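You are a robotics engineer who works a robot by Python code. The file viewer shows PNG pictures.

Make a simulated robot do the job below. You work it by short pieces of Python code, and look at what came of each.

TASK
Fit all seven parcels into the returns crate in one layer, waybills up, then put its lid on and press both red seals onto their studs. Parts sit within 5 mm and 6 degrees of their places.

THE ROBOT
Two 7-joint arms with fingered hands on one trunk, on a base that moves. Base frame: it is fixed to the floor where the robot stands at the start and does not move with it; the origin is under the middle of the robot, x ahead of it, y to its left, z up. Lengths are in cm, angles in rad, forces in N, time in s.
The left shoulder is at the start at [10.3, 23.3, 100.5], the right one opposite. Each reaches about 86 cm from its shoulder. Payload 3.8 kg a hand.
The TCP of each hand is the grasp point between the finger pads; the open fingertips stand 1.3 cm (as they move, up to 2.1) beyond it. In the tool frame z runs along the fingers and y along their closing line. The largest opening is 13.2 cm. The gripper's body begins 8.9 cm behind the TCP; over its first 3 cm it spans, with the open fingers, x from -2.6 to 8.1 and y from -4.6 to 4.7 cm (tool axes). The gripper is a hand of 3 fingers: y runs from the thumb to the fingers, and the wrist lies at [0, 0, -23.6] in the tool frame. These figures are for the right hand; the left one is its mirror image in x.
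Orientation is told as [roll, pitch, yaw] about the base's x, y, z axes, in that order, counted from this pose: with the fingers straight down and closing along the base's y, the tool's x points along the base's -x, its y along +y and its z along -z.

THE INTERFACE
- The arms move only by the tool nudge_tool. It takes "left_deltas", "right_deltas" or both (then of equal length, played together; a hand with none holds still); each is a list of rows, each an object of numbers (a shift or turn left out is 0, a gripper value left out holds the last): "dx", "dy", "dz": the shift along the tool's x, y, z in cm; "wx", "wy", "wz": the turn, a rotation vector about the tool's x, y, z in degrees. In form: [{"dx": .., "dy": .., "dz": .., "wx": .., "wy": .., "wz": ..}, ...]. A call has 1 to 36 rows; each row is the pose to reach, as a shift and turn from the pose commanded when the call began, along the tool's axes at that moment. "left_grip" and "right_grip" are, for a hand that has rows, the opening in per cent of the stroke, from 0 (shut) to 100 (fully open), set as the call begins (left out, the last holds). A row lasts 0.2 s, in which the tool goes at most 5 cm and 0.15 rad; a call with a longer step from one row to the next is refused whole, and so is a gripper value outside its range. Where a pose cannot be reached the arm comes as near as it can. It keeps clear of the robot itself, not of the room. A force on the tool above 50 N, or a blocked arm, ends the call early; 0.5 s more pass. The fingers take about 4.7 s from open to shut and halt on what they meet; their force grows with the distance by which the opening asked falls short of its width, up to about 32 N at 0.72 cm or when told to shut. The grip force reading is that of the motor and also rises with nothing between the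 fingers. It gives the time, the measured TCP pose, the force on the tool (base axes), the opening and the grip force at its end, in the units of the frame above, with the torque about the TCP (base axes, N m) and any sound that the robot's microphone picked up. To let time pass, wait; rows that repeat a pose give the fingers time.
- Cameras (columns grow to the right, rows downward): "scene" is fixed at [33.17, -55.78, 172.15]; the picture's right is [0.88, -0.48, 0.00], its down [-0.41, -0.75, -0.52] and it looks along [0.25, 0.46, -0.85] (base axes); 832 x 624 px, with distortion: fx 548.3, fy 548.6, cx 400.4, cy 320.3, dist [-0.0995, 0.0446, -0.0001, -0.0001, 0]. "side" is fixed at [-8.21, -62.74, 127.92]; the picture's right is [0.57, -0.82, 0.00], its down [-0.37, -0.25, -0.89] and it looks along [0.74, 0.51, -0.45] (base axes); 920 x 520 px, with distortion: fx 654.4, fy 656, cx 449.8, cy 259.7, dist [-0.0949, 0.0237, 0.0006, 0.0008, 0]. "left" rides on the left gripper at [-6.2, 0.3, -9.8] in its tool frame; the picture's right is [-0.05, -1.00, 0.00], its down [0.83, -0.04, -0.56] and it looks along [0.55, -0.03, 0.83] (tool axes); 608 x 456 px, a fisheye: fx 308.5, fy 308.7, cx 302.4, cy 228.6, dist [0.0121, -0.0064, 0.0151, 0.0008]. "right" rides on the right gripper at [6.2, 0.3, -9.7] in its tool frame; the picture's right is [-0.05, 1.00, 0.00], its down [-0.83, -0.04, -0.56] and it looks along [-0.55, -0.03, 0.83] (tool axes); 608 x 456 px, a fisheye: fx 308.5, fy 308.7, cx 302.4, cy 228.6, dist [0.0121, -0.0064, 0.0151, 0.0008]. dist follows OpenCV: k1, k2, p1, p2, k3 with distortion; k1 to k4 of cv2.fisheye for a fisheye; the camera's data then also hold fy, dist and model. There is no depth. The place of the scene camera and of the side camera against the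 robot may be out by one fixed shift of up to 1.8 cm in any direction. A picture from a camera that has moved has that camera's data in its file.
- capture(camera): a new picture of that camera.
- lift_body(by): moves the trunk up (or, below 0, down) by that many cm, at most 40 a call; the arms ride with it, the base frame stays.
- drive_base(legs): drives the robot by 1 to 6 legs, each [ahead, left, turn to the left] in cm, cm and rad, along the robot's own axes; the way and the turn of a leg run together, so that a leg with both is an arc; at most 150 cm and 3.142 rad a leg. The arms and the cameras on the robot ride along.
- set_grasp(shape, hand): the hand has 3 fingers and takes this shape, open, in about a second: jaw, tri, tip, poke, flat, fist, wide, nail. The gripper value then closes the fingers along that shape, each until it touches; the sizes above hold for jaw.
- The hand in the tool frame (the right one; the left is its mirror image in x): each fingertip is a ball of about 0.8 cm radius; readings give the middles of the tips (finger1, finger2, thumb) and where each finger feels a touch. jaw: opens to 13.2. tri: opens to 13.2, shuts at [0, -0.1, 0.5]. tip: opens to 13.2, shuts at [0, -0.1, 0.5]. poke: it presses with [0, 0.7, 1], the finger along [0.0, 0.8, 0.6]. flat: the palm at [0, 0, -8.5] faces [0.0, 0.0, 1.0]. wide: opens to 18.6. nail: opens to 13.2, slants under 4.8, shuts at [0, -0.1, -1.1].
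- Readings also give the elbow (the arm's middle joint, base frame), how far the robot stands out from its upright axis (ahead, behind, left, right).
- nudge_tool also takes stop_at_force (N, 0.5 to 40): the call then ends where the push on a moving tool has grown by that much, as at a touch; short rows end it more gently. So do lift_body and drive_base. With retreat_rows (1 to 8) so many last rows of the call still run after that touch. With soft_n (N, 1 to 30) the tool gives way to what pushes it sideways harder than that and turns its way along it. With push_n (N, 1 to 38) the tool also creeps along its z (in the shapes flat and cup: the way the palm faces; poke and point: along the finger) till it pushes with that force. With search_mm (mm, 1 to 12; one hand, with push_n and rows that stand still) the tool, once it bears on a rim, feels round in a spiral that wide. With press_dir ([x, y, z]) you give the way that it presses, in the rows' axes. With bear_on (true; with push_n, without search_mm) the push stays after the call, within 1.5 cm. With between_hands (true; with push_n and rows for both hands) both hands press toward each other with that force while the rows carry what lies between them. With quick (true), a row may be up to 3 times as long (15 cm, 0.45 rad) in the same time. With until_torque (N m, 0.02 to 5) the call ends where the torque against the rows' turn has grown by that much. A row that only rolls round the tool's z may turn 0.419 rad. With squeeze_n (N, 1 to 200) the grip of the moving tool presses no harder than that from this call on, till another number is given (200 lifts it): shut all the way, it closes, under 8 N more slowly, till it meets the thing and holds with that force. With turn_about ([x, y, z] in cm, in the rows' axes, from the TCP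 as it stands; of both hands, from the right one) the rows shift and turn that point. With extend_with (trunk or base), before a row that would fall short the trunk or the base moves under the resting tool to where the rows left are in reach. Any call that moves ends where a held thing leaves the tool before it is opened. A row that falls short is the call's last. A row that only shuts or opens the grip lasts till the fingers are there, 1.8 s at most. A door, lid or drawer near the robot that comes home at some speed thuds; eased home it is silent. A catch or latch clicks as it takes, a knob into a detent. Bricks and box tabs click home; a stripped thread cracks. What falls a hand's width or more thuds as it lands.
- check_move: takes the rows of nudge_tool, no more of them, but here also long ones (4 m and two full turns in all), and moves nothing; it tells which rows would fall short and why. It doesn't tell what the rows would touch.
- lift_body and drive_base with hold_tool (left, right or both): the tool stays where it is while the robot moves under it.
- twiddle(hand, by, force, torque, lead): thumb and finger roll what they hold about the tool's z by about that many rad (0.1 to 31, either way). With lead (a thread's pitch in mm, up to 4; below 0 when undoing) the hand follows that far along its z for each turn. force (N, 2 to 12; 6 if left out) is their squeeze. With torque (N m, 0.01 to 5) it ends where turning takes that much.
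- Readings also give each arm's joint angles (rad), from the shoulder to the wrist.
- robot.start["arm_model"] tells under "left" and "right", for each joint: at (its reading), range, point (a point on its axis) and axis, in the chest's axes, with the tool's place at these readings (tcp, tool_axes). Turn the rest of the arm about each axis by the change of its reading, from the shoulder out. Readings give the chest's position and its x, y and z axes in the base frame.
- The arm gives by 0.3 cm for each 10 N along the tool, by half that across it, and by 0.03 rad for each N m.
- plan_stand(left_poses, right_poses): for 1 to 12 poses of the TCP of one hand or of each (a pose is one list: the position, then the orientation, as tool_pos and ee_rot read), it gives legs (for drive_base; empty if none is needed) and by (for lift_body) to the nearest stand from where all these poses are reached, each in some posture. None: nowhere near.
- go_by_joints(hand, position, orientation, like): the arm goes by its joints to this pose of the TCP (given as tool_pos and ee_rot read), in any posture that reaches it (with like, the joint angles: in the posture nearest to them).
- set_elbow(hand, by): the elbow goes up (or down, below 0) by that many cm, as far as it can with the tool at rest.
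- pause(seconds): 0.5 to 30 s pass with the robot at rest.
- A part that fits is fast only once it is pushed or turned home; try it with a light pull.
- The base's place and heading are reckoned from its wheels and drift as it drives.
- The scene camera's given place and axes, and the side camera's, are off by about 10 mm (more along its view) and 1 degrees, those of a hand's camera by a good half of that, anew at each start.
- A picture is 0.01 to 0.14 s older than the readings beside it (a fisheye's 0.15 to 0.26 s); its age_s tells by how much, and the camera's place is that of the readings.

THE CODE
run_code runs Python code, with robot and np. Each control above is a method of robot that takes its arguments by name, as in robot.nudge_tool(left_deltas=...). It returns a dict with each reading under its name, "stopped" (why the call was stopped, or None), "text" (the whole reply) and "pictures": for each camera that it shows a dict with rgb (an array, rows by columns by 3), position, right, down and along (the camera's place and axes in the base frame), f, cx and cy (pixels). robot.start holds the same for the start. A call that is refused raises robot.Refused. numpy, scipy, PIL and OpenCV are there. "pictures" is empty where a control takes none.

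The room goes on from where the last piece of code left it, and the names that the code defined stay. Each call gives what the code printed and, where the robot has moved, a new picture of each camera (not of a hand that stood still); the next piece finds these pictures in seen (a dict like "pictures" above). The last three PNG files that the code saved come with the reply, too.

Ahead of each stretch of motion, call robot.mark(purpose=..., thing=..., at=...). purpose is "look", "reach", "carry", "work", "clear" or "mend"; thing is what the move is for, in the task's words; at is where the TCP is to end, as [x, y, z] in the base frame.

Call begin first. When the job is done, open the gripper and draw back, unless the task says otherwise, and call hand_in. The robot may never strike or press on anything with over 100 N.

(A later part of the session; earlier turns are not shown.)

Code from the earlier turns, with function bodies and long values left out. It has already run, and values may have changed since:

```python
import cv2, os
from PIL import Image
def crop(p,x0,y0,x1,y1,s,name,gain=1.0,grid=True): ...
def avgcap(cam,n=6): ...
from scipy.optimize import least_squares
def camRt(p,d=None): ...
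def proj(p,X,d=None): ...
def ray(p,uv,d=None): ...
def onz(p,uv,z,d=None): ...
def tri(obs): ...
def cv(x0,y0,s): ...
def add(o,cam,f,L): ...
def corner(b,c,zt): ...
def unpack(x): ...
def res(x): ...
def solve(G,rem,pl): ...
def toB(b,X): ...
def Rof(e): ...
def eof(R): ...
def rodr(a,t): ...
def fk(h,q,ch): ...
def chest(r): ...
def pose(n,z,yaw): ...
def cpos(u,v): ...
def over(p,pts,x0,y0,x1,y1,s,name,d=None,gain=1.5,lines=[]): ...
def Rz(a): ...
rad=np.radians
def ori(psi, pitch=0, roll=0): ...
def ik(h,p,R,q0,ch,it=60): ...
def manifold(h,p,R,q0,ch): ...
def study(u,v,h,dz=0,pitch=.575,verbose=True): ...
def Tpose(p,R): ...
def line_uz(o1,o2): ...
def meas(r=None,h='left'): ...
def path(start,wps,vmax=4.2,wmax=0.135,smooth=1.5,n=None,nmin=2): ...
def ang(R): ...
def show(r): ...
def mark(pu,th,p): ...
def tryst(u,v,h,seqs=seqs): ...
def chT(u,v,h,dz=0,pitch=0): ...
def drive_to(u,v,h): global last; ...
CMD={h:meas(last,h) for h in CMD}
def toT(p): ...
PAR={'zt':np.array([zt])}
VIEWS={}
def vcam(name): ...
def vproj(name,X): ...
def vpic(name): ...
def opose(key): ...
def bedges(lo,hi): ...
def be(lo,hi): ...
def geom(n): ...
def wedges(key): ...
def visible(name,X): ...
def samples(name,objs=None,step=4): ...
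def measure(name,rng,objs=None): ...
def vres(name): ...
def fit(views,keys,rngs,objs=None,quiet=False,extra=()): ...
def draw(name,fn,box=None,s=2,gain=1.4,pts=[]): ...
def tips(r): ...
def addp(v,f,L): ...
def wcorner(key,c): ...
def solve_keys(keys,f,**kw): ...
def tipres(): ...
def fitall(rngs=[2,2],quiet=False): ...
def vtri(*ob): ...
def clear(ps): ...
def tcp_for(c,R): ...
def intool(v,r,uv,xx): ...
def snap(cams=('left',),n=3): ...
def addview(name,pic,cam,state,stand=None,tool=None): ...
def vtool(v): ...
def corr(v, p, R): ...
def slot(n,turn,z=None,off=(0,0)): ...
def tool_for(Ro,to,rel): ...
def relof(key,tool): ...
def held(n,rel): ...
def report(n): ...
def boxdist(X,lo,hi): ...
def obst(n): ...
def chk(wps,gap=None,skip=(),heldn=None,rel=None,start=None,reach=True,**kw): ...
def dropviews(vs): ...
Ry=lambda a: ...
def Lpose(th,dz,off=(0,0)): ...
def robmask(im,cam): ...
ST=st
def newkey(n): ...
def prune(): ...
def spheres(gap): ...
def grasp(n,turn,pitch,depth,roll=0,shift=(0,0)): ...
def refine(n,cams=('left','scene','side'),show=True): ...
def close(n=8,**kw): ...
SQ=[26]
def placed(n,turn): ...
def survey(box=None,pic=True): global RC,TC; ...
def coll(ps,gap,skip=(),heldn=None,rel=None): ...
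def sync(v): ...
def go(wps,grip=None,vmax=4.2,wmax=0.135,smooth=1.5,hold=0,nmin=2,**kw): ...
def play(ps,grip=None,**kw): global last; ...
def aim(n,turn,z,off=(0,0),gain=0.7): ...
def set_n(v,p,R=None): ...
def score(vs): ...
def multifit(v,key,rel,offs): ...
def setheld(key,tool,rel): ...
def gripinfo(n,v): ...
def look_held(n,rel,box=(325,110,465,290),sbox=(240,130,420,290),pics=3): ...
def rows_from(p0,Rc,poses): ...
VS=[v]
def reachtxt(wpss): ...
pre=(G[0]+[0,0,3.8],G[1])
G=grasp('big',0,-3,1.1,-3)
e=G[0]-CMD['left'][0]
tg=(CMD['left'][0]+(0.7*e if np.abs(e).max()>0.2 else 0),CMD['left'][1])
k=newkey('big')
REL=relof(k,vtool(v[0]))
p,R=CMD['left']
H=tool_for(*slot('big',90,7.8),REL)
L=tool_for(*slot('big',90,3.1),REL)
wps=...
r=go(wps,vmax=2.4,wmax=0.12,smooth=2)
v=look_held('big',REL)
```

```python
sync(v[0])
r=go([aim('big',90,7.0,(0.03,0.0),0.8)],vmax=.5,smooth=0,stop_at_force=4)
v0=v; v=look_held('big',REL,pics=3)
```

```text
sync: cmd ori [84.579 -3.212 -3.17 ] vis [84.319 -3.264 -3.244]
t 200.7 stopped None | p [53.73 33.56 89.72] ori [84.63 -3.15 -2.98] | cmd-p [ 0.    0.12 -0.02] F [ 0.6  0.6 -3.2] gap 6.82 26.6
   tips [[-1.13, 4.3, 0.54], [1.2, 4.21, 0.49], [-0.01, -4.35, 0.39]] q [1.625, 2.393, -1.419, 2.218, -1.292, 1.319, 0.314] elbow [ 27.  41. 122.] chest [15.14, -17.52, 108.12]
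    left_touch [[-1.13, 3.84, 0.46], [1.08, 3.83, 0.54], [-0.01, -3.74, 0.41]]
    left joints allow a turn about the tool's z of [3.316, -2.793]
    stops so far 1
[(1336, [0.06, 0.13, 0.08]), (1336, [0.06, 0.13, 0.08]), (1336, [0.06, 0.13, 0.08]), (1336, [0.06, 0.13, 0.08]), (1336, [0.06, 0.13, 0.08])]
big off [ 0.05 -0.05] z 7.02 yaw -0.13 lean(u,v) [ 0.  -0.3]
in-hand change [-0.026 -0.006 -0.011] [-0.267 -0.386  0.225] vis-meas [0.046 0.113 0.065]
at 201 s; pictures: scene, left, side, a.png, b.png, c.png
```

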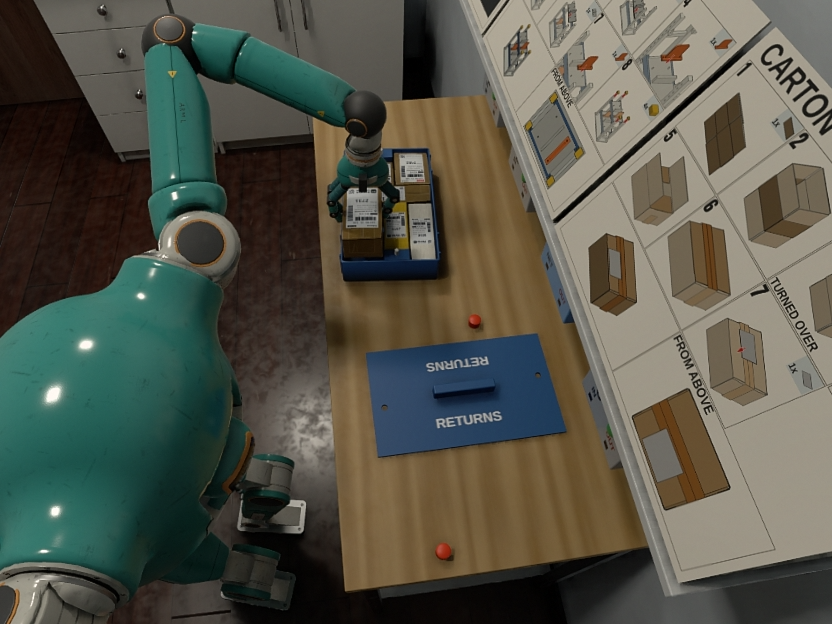

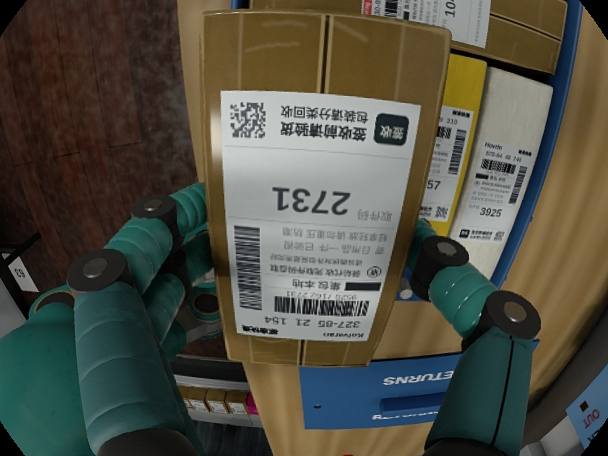

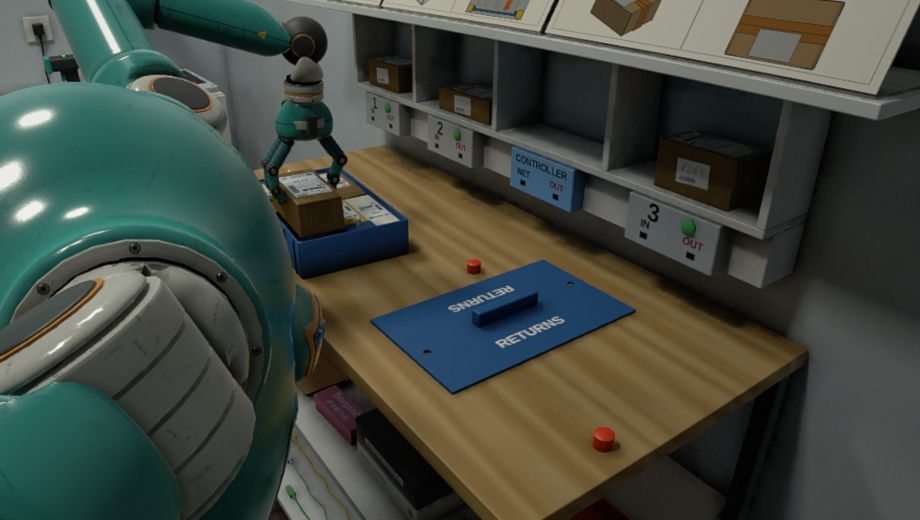

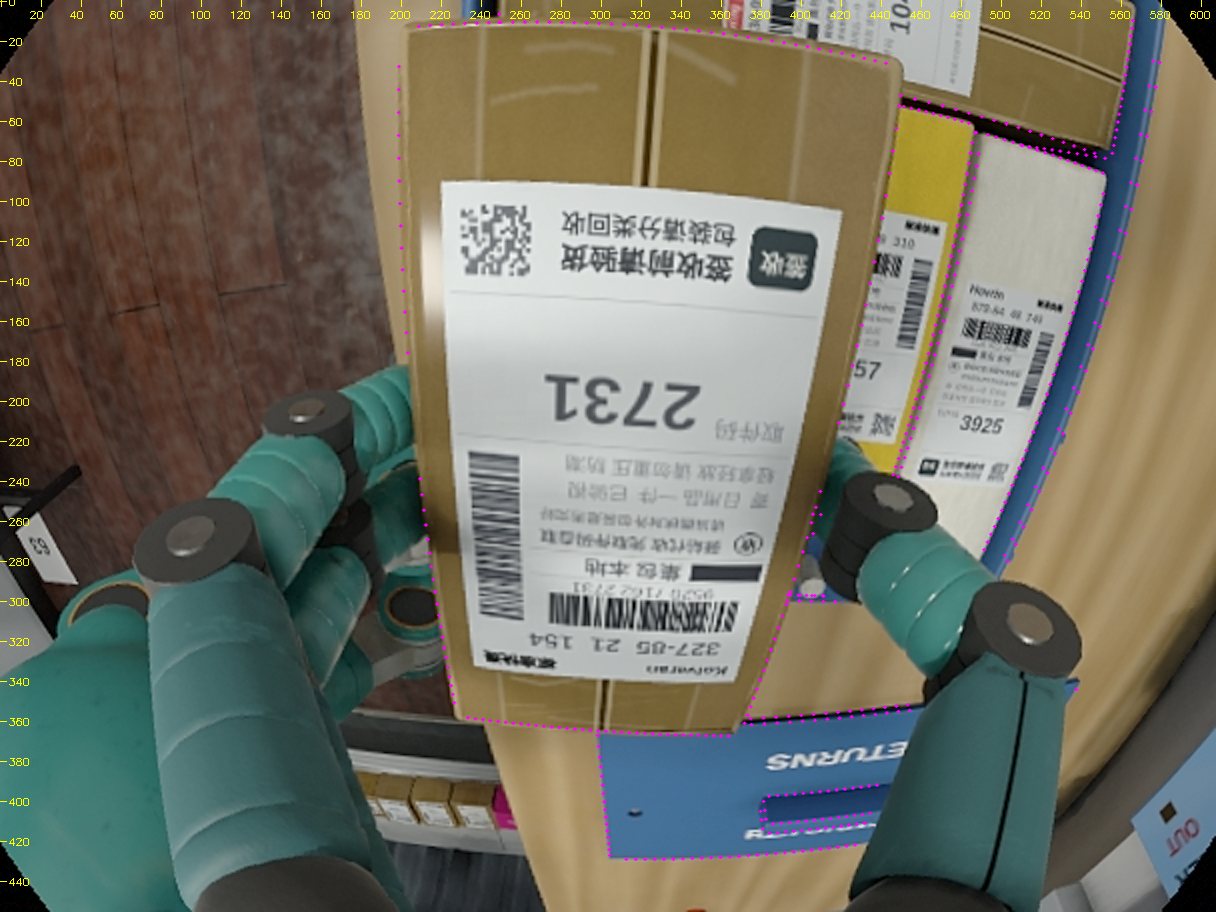

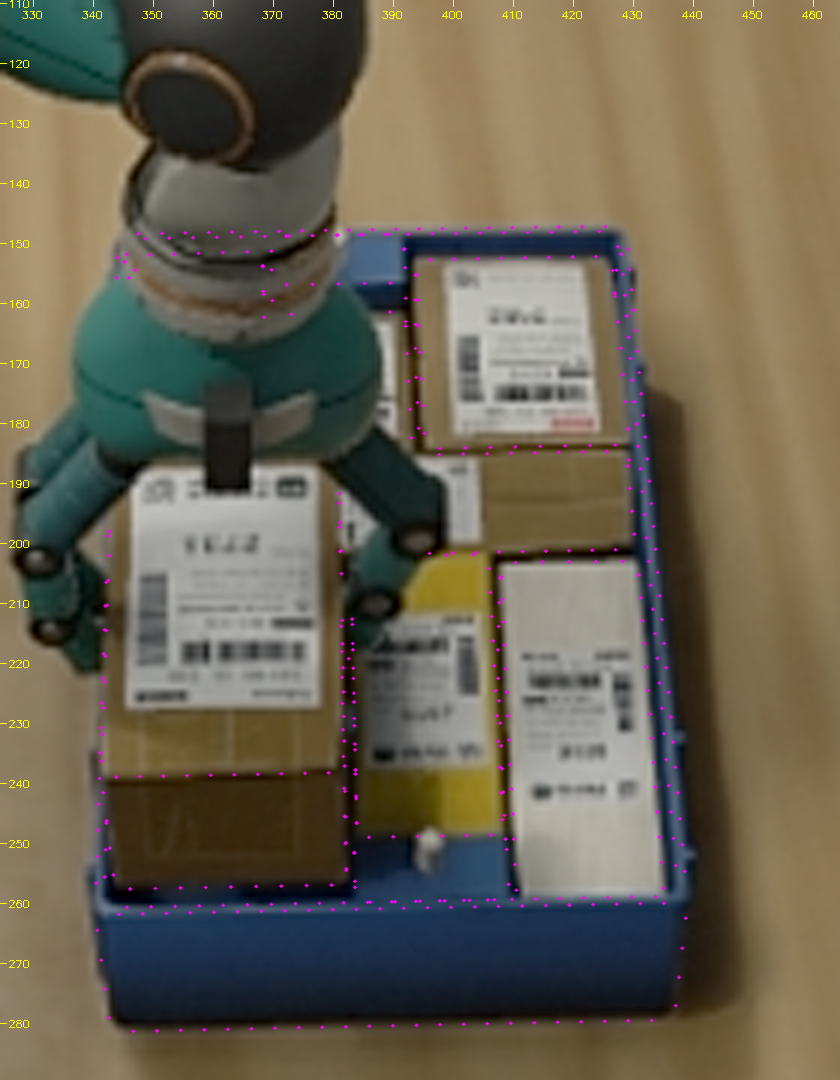

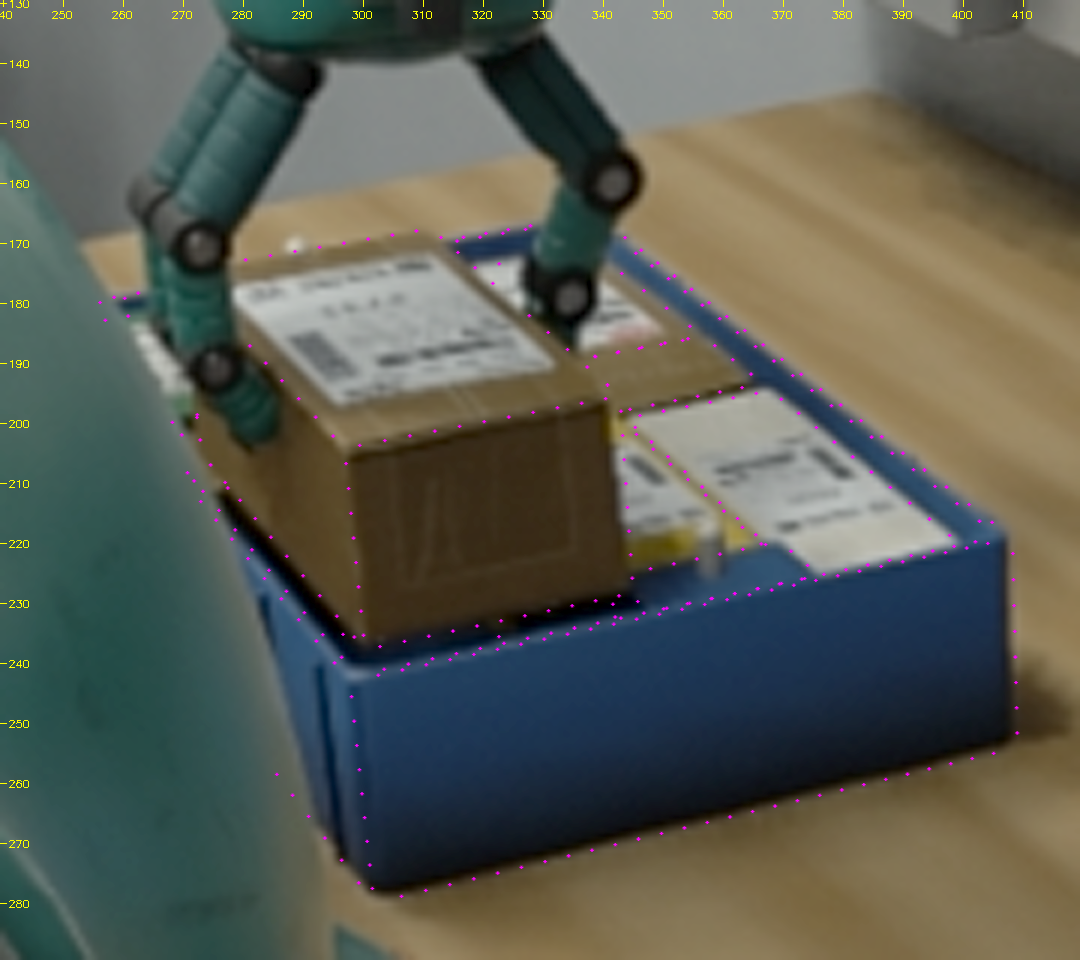

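```python
p,R=CMD['left']
r=go([(p+[0,0,-3.85],R)],vmax=.45,smooth=0,stop_at_force=4)
dropviews(v0); v0=v; v=look_held('big',REL,pics=3)
print(coll([vtool(v[0])],6.82,skip=('big',)),coll([vtool(v[0])],8.5,skip=('big',)))
```

```text
t 203.4 stopped None | p [53.85 33.55 85.78] ori [84.63 -3.15 -2.98] | cmd-p [-0.12  0.13  0.07] F [ 0.6  0.3 -3.5] gap 6.82 26.0
   tips [[-1.13, 4.3, 0.54], [1.2, 4.21, 0.49], [-0.01, -4.35, 0.39]] q [1.604, 2.349, -1.518, 2.232, -1.368, 1.21, 0.349] elbow [ 29.  41. 121.] chest [15.15, -17.46, 108.04]
    left_touch [[-1.2, 3.78, 0.5], [1.05, 3.82, 0.51], [0.02, -3.73, 0.4]]
    left joints allow a turn about the tool's z of [3.316, -2.618]
    stops so far 1
[(1308, [-0.06, 0.13, 0.06]), (1308, [-0.06, 0.12, 0.07]), (1307, [-0.06, 0.13, 0.06]), (1303, [-0.07, 0.12, 0.03]), (1301, [-0.07, 0.12, 0.07])]
big off [ 0.05 -0.06] z 3.06 yaw -0.11 lean(u,v) [ 0.1 -0.4]
in-hand change [ 0.005 -0.057 -0.146] [-0.09  -0.402  0.078] vis-meas [-0.109  0.148 -0.08 ]
{'hand-crate': (-0.02, 0), 'hand-yellow': (0.12, 0)} {'hand-crate': (0.33, 0), 'hand-yellow': (0.07, 0)}
at 203 s; pictures: scene, left, side, a.png, b.png, c.png
```

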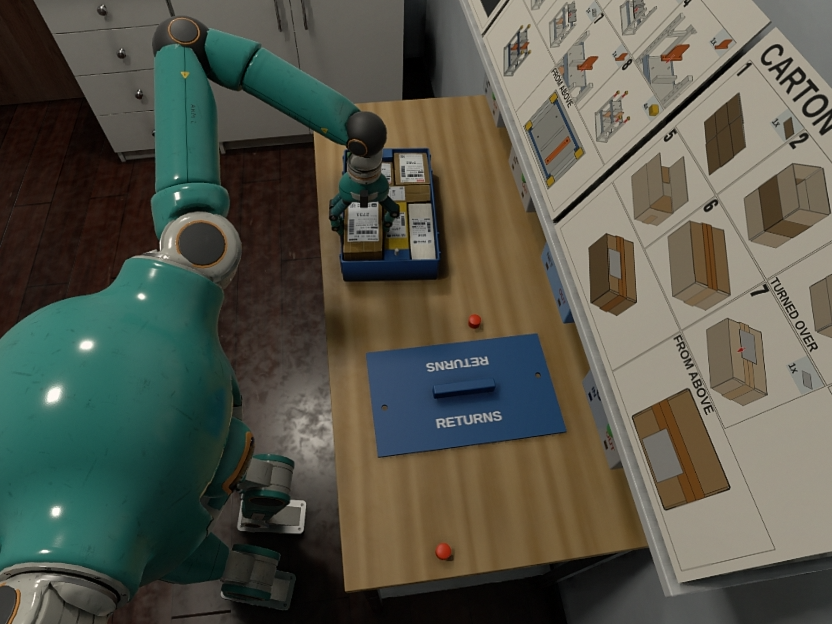

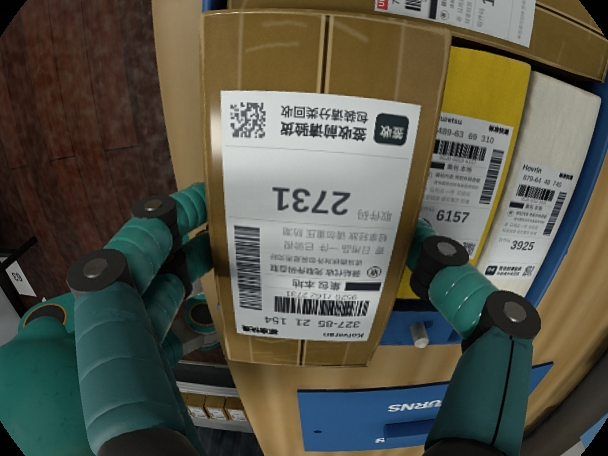

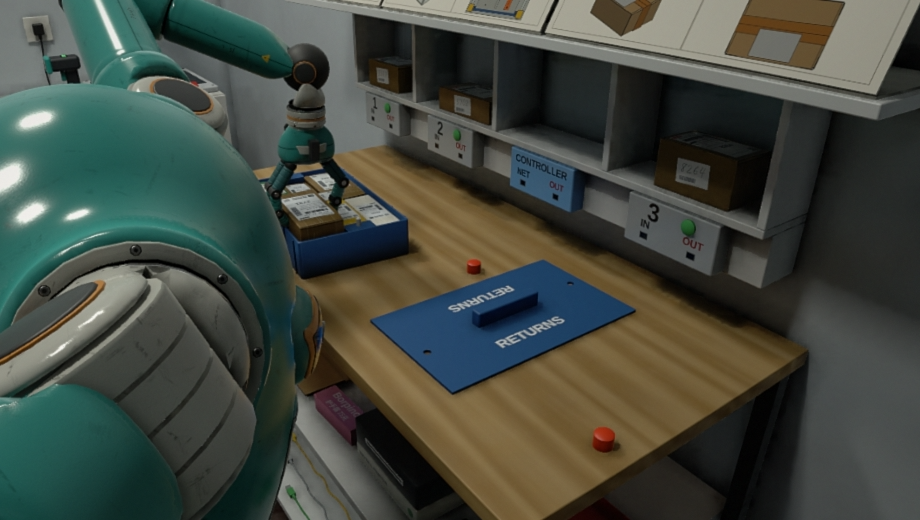

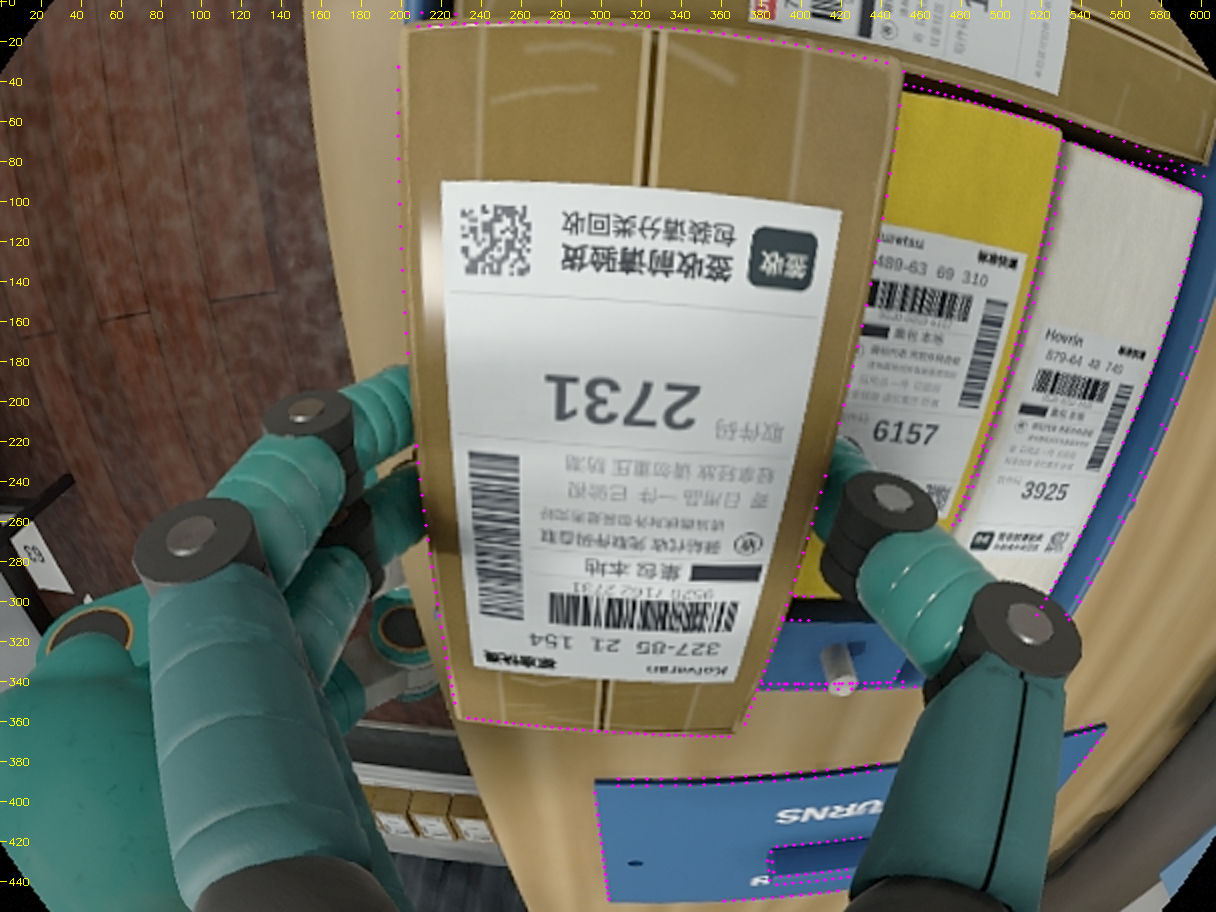

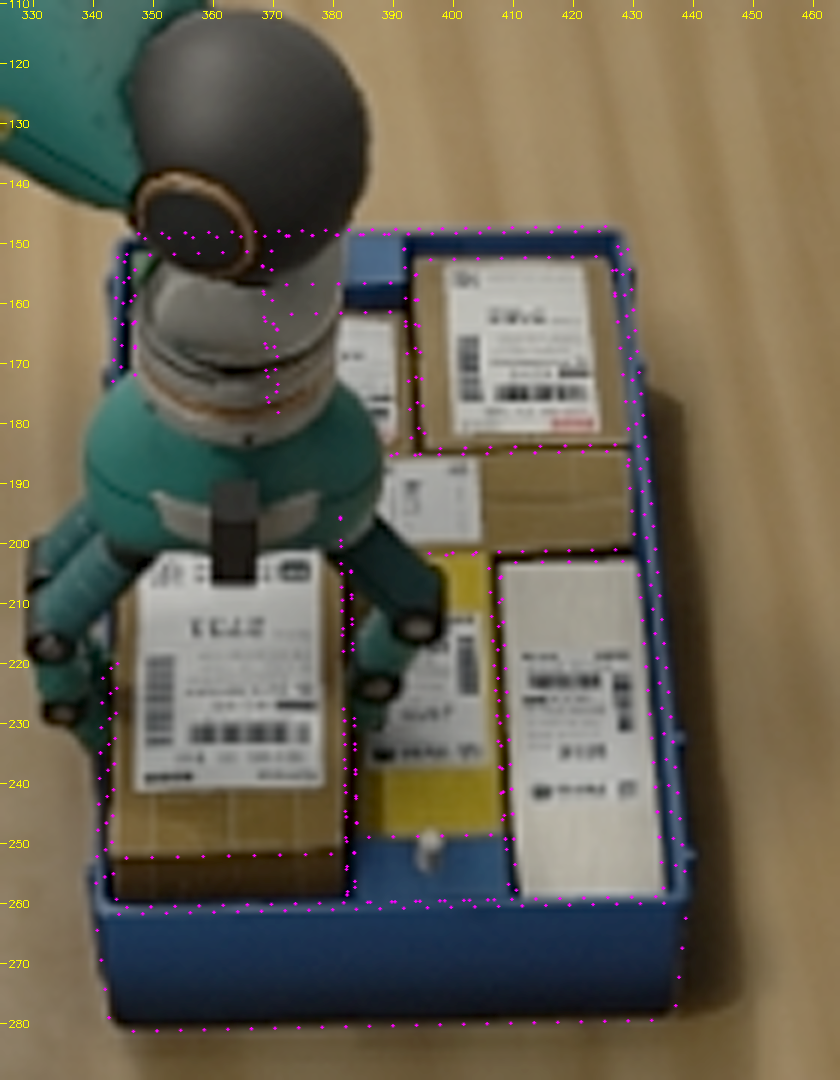

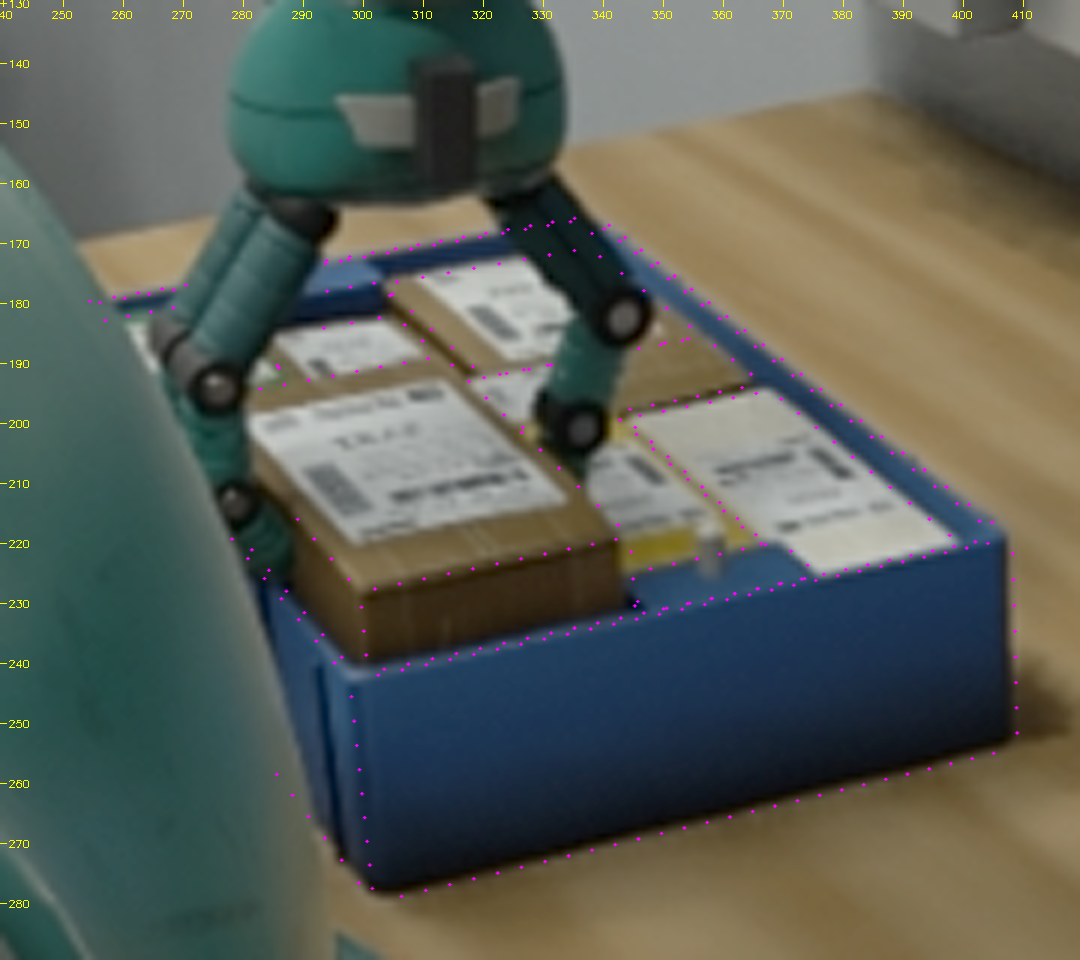

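```python
p,R=CMD['left']
up=(p+[1.5,-2.0,7.5],Rz(rad(-12))@R)
mark('clear','big parcel',up[0])
ps=[CMD['left']]*3+path(CMD['left'],[(p+[0,0,3],R),up],2.0,0.135,1)
r=play(ps,grip=66)
VB=v; dropviews(v0); placed('big',90); v=survey(); VS.append(v)
draw(v[2],'b.png',(240,130,420,290),6)
```

```text
t 206.7 stopped None | p [55.18 31.47 93.47] ori [72.66 -3.09 -2.86] | cmd-p [ 0.05  0.21 -0.12] F [ 0.4  0.8 -0.2] gap 8.43 0.0
   tips [[-1.13, 5.23, 0.66], [1.18, 5.22, 0.59], [0.03, -5.32, 0.36]] q [1.662, 2.36, -1.279, 2.208, -1.234, 1.447, 0.175] elbow [ 28.  41. 122.] chest [15.13, -17.47, 108.04]
    left joints allow a turn about the tool's z of [3.142, -2.967]
    stops so far 1
crate [59.693 41.231 -0.093]
white off [ 0.08 -0.1 ] z 0.36 yaw -0.32 lean(u,v) [0. 0.]
green off [-0.04  0.3 ] z 0.36 yaw 3.44 lean(u,v) [0. 0.]
med off [0.14 0.11] z 0.36 yaw 0.95 lean(u,v) [0. 0.]
big off [-0.09 -0.15] z 0.36 yaw 0.89 lean(u,v) [0. 0.]
yellow off [0.04 0.05] z 0.36 yaw 0.07 lean(u,v) [0. 0.]
small off [-0.14 -0.08] z 0.36 yaw 4.97 lean(u,v) [0. 0.]
long off [ 0.05 -0.06] z 0.36 yaw 0.56 lean(u,v) [0. 0.]
at 207 s; pictures: scene, left, side, a.png, b.png
```

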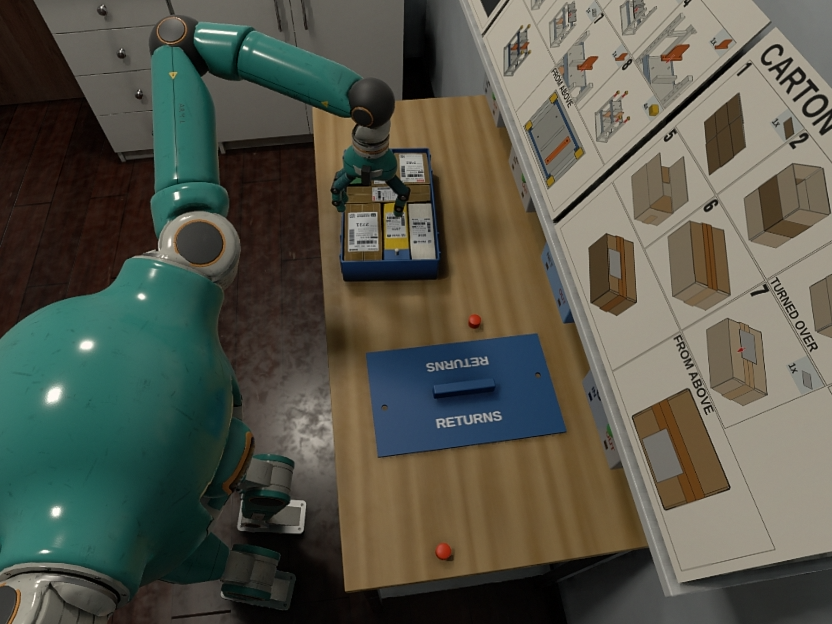

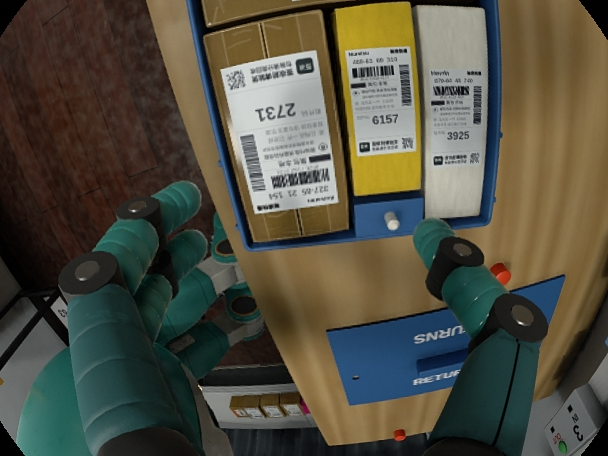

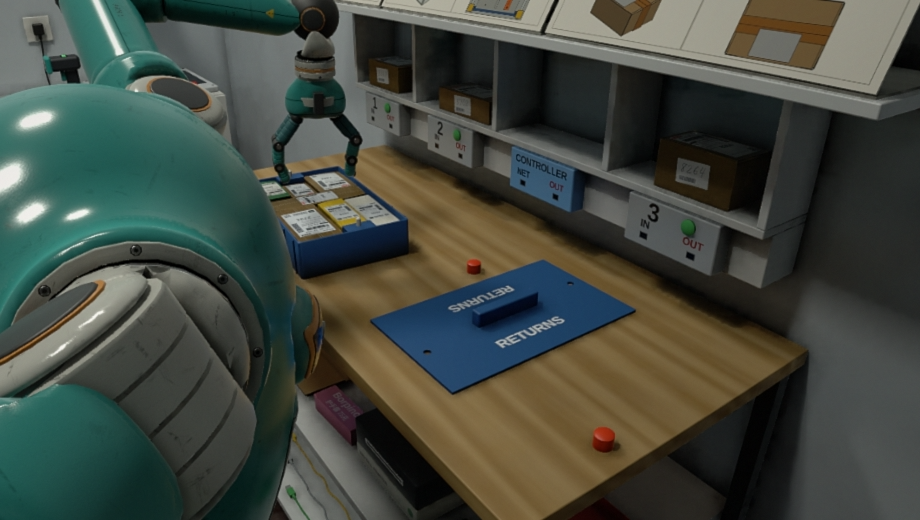

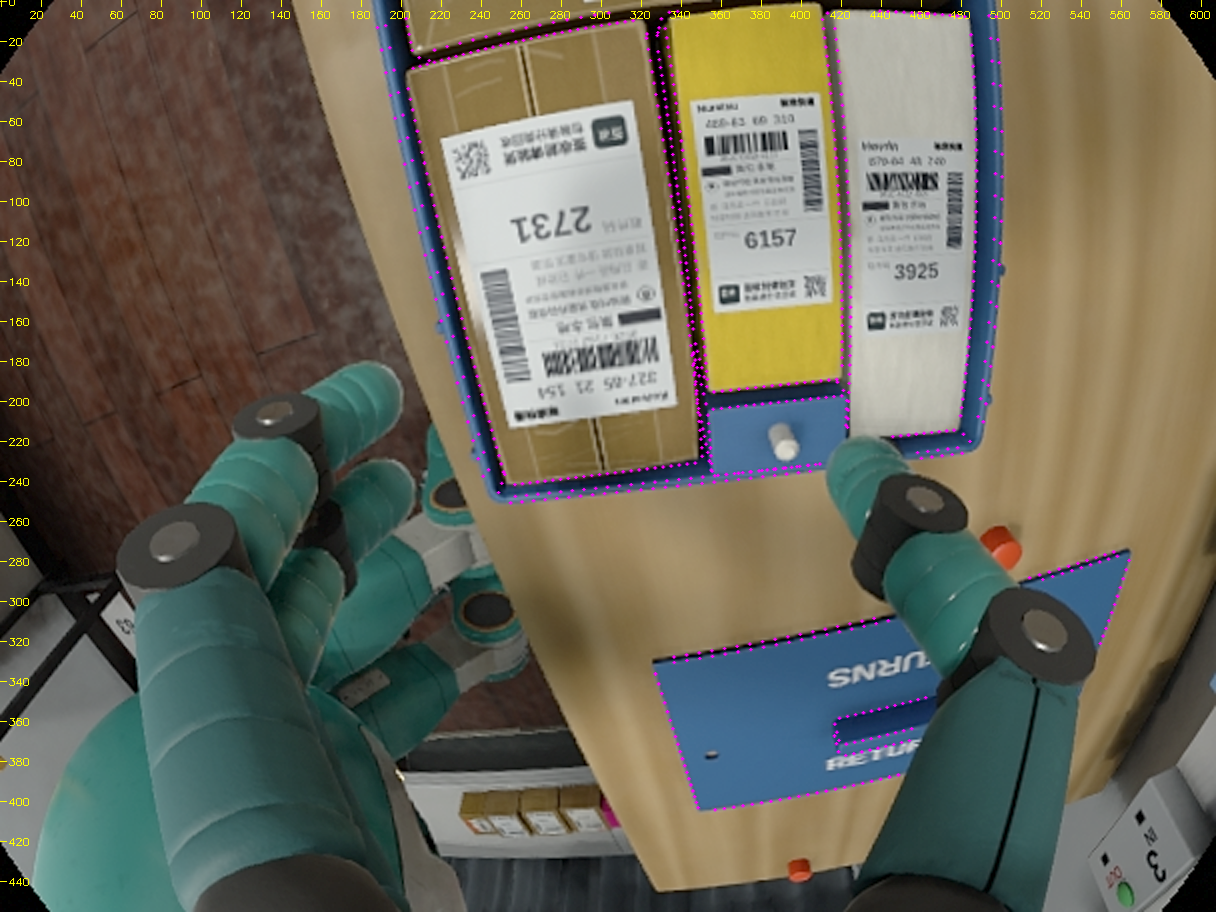

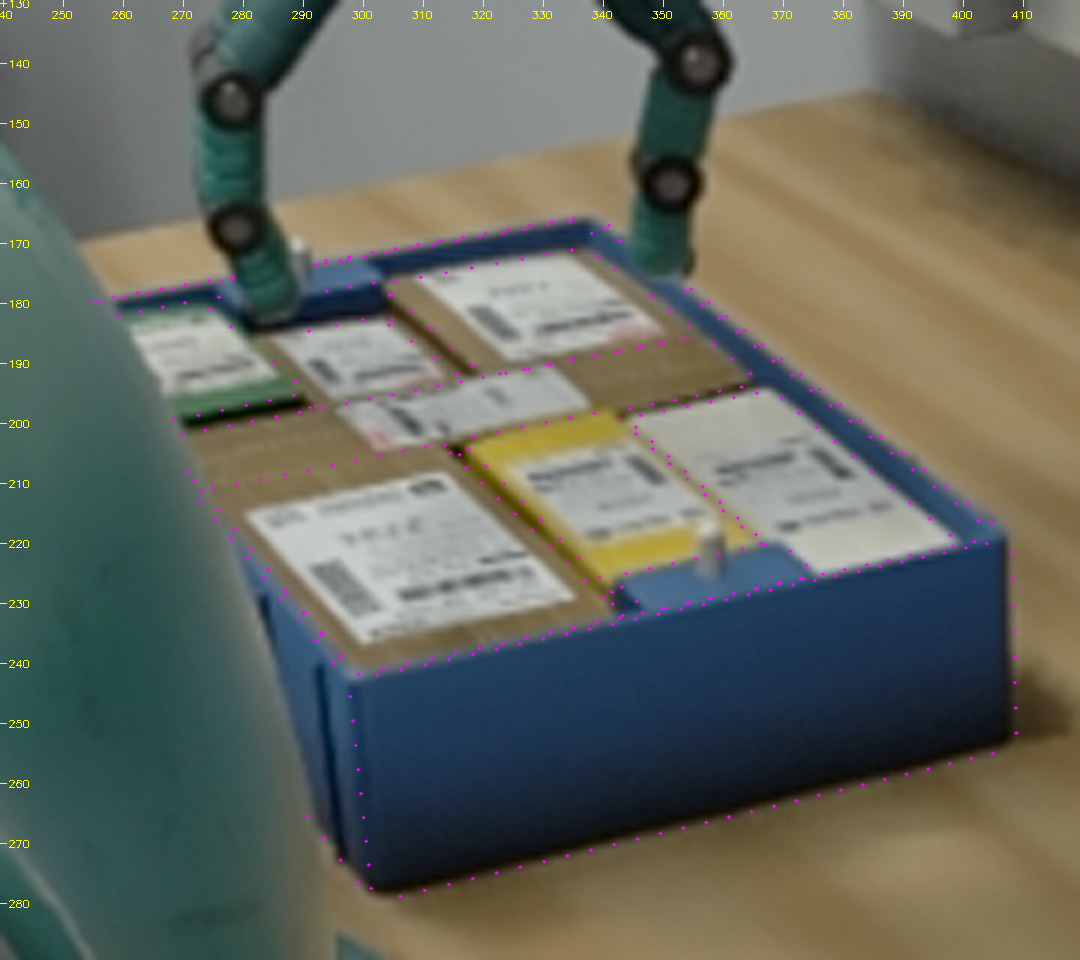

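```python
sync(v[0])
for n in ('green','med','small'): PAR[ST[n]]=PAR[VIEWS[VS[0][0]]['state'][n]].copy()
ZT=PAR['zt'][0]
def circ(c,r,n=24):
    a=np.linspace(0,2*np.pi,n,endpoint=False); return np.array(c,float)+np.c_[r*np.cos(a),r*np.sin(a),0*a]
def tile(name,c,pts,half=20,s=7,gain=1.3,label=None):
    V=VIEWS[name]; im=V['p']['rgb']; H,W=im.shape[:2]; uv=vproj(name,np.array([c]))[0]
    x0=int(round(uv[0]))-half; y0=int(round(uv[1]))-half
    if x0<0 or y0<0 or x0+2*half>W or y0+2*half>H: return None
    t=cv2.resize(np.ascontiguousarray(im[y0:y0+2*half,x0:x0+2*half]),None,fx=s,fy=s,interpolation=cv2.INTER_CUBIC)
    t=np.clip(255*(np.clip(t,0,255)/255.)**(1/gain),0,255).astype(np.uint8).copy()
    if len(pts):
        for q in vproj(name,np.array(pts)): cv2.circle(t,(int(round((q[0]-x0+.5)*s*16-8)),int(round((q[1]-y0+.5)*s*16-8))),14,(255,0,255),-1,cv2.LINE_AA,4)
    cv2.putText(t,label or '%s %d,%d'%(name,x0,y0),(3,12),0,0.4,(255,255,0),1)
    return t
def montage(ts,fn,cols=4):
    ts=[t for t in ts if t is not None]
    while len(ts)%cols: ts.append(np.zeros_like(ts[0]))
    Image.fromarray(np.vstack([np.hstack(ts[i:i+cols]) for i in range(0,len(ts),cols)])).save(fn)
print([(k,VIEWS[k]['state']['crate']) for k in VIEWS if k[0]=='l'])
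STUD={'far':np.array([-1.3,14.55]),'near':np.array([1.3,-14.55])}; SH=8.2; SR=0.38
def studpts(name,w):
    Rc,tc=opose(VIEWS[name]['state']['crate']); c=lambda z: tc+Rc@np.r_[STUD[w],z]
    return c(7.3),np.r_[circ(c(6.49),SR,16),circ(c(SH),SR*0.65,10),circ(c(SH-.2),SR,16)]
LV=[k for k in VIEWS if k[0]=='l' and k[1:].isdigit() and int(k[1:])>=20]
montage([tile(k,*studpts(k,'far')) for k in LV],'a.png'); montage([tile(k,*studpts(k,'near')) for k in LV],'b.png')
```

```text
sync: cmd ori [72.777 -2.919 -2.941] vis [72.77  -3.047 -2.902]
[('l0', 'crate.0'), ('l1', 'crate.0'), ('l2', 'crate.0'), ('l3', 'crate.0'), ('l4', 'crate.0'), ('l5', 'crate.0'), ('l6', 'crate.0'), ('l8', 'crate.1'), ('l9', 'crate.1'), ('l10', 'crate.1'), ('l12', 'crate.1'), ('l14', 'crate.1'), ('l17', 'crate.1'), ('l18', 'crate.1'), ('l19', 'crate.k4'), ('l21', 'crate.k6'), ('l22', 'crate.k6'), ('l24', 'crate.k6'), ('l25', 'crate.k6'), ('l26', 'crate.k6'), ('l27', 'crate.k6'), ('l28', 'crate.k6'), ('l29', 'crate.k15'), ('l30', 'crate.k15'), ('l31', 'crate.k15'), ('l32', 'crate.k15'), ('l34', 'crate.k23'), ('l35', 'crate.k23'), ('l36', 'crate.k23'), ('l37', 'crate.k23'), ('l39', 'crate.k32'), ('l40', 'crate.k32'), ('l41', 'crate.k32'), ('l42', 'crate.k32'), ('l46', 'crate.k43'), ('l47', 'crate.k43'), ('l48', 'crate.k43'), ('l49', 'crate.k43'), ('l53', 'crate.k55'), ('l54', 'crate.k55'), ('l55', 'crate.k55'), ('l56', 'crate.k55'), ('l59', 'crate.k55'), ('l60', 'crate.k68')]
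at 207 s; pictures: a.png, b.png
```

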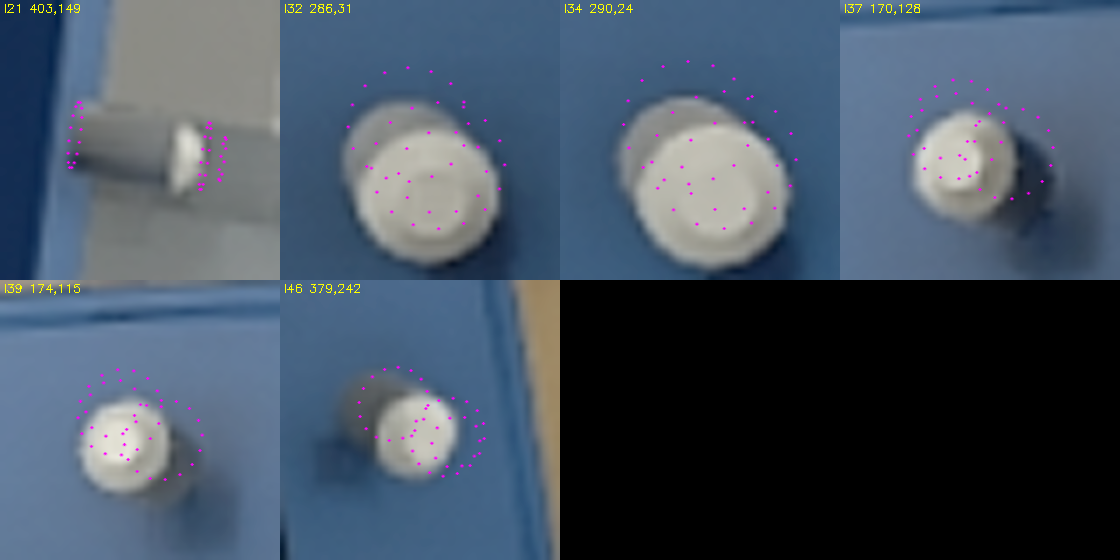

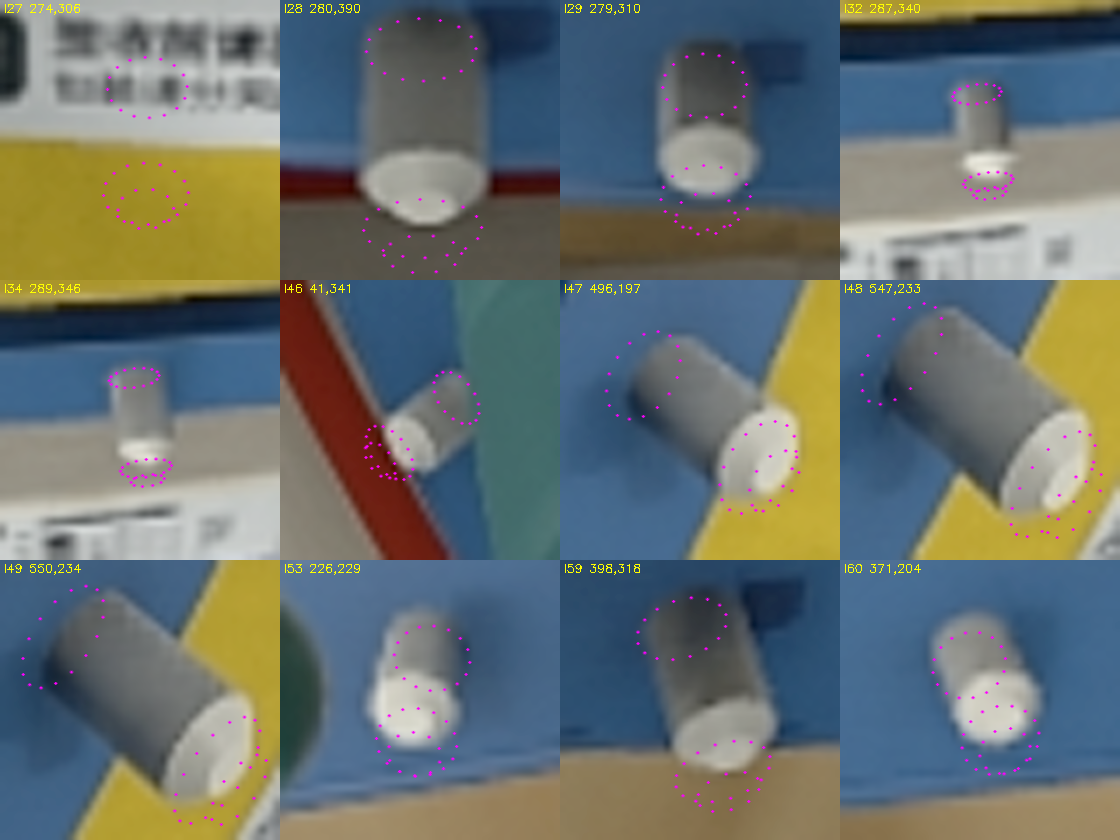

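```python
picks={'far':{'l21':(428.2,171.1),'l32':(306.5,58.4),'l34':(311.2,51.5),'l37':(187.1,151.1),'l39':(191.4,138.2),'l46':(397.9,263.8)},
'near':{'l28':(300.2,415.6),'l29':(299.6,332.4),'l47':(523.6,221.1),'l48':(575.8,258.6),'l49':(579.1,260.2),'l53':(244.6,249.9),'l59':(420.9,342.2),'l60':(392.8,224.6)}}
for w,P in picks.items():
    def rs(x):
        o=[]
        for k,uv in P.items():
            Rc,tc=opose(VIEWS[k]['state']['crate']); o+=list(vproj(k,np.array([tc+Rc@x]))[0]-uv)
        return np.array(o)
    s=least_squares(rs,np.r_[STUD[w],7.8]); print(w,s.x,s.fun.round(1)); STUD[w]=s.x[:2]
SH=8.05; SR=0.40
montage([tile(k,*studpts(k,'far')) for k in LV]+[tile(k,*studpts(k,'near')) for k in picks['near']],'a.png')
print(PAR['lid.0'],PAR['lid.d'],PAR['handle'])
HOLE={'far':np.array([14.3,1.3]),'near':np.array([-14.3,-1.3])}; HR=0.55
def holepts(name,w):
    Ro,to=opose(VIEWS[name]['state']['lid']); c=lambda z: np.r_[HOLE[w],z]
    return to+Ro@c(.2),np.r_[circ(c(PAR['lid.d'][2]),HR,20),circ(c(0),HR,10)]@Ro.T+to
montage([tile(k,*holepts(k,'far')) for k in ('l40','l41','l42','l24','l25','l30','l31')]+[tile(k,*holepts(k,'near')) for k in ('l47','l54','l55','l56','l24','l25','l30','l31')],'b.png')
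SEAL={'A':np.array([73.0,13.0]),'B':np.array([60.3,-27.4])}; ER=1.15; EH=1.6
def sealpts(name,w):
    c=lambda z: np.r_[SEAL[w],ZT+z]
    return c(.8),np.r_[circ(c(0),ER,16),circ(c(EH),ER,24)]
montage([tile(k,*sealpts(k,'A'),half=35,s=4) for k in ('l40','l41','l42','l47','side60','scene60')]+[tile(k,*sealpts(k,'B'),half=35,s=4) for k in ('l54','l55','l56','side60','scene60')],'c.png')
```

```text
far [-1.308 14.309  7.737] [-0.  -0.6  0.1  0.3  0.  -0.1  0.1 -0.1  0.  -0.2 -0.1  0.1]
near [  1.298 -14.345   7.75 ] [-0.2 -0.1 -0.2  0.1 -0.1  0.3 -0.1  0.   0.1  0.2 -0.   0.   0.  -0.3 -0.2  0.2]
[68.344 -0.812  0.009] [33.16  20.034  0.463] [10.872  1.538  2.728]
at 207 s; pictures: a.png, b.png, c.png
```

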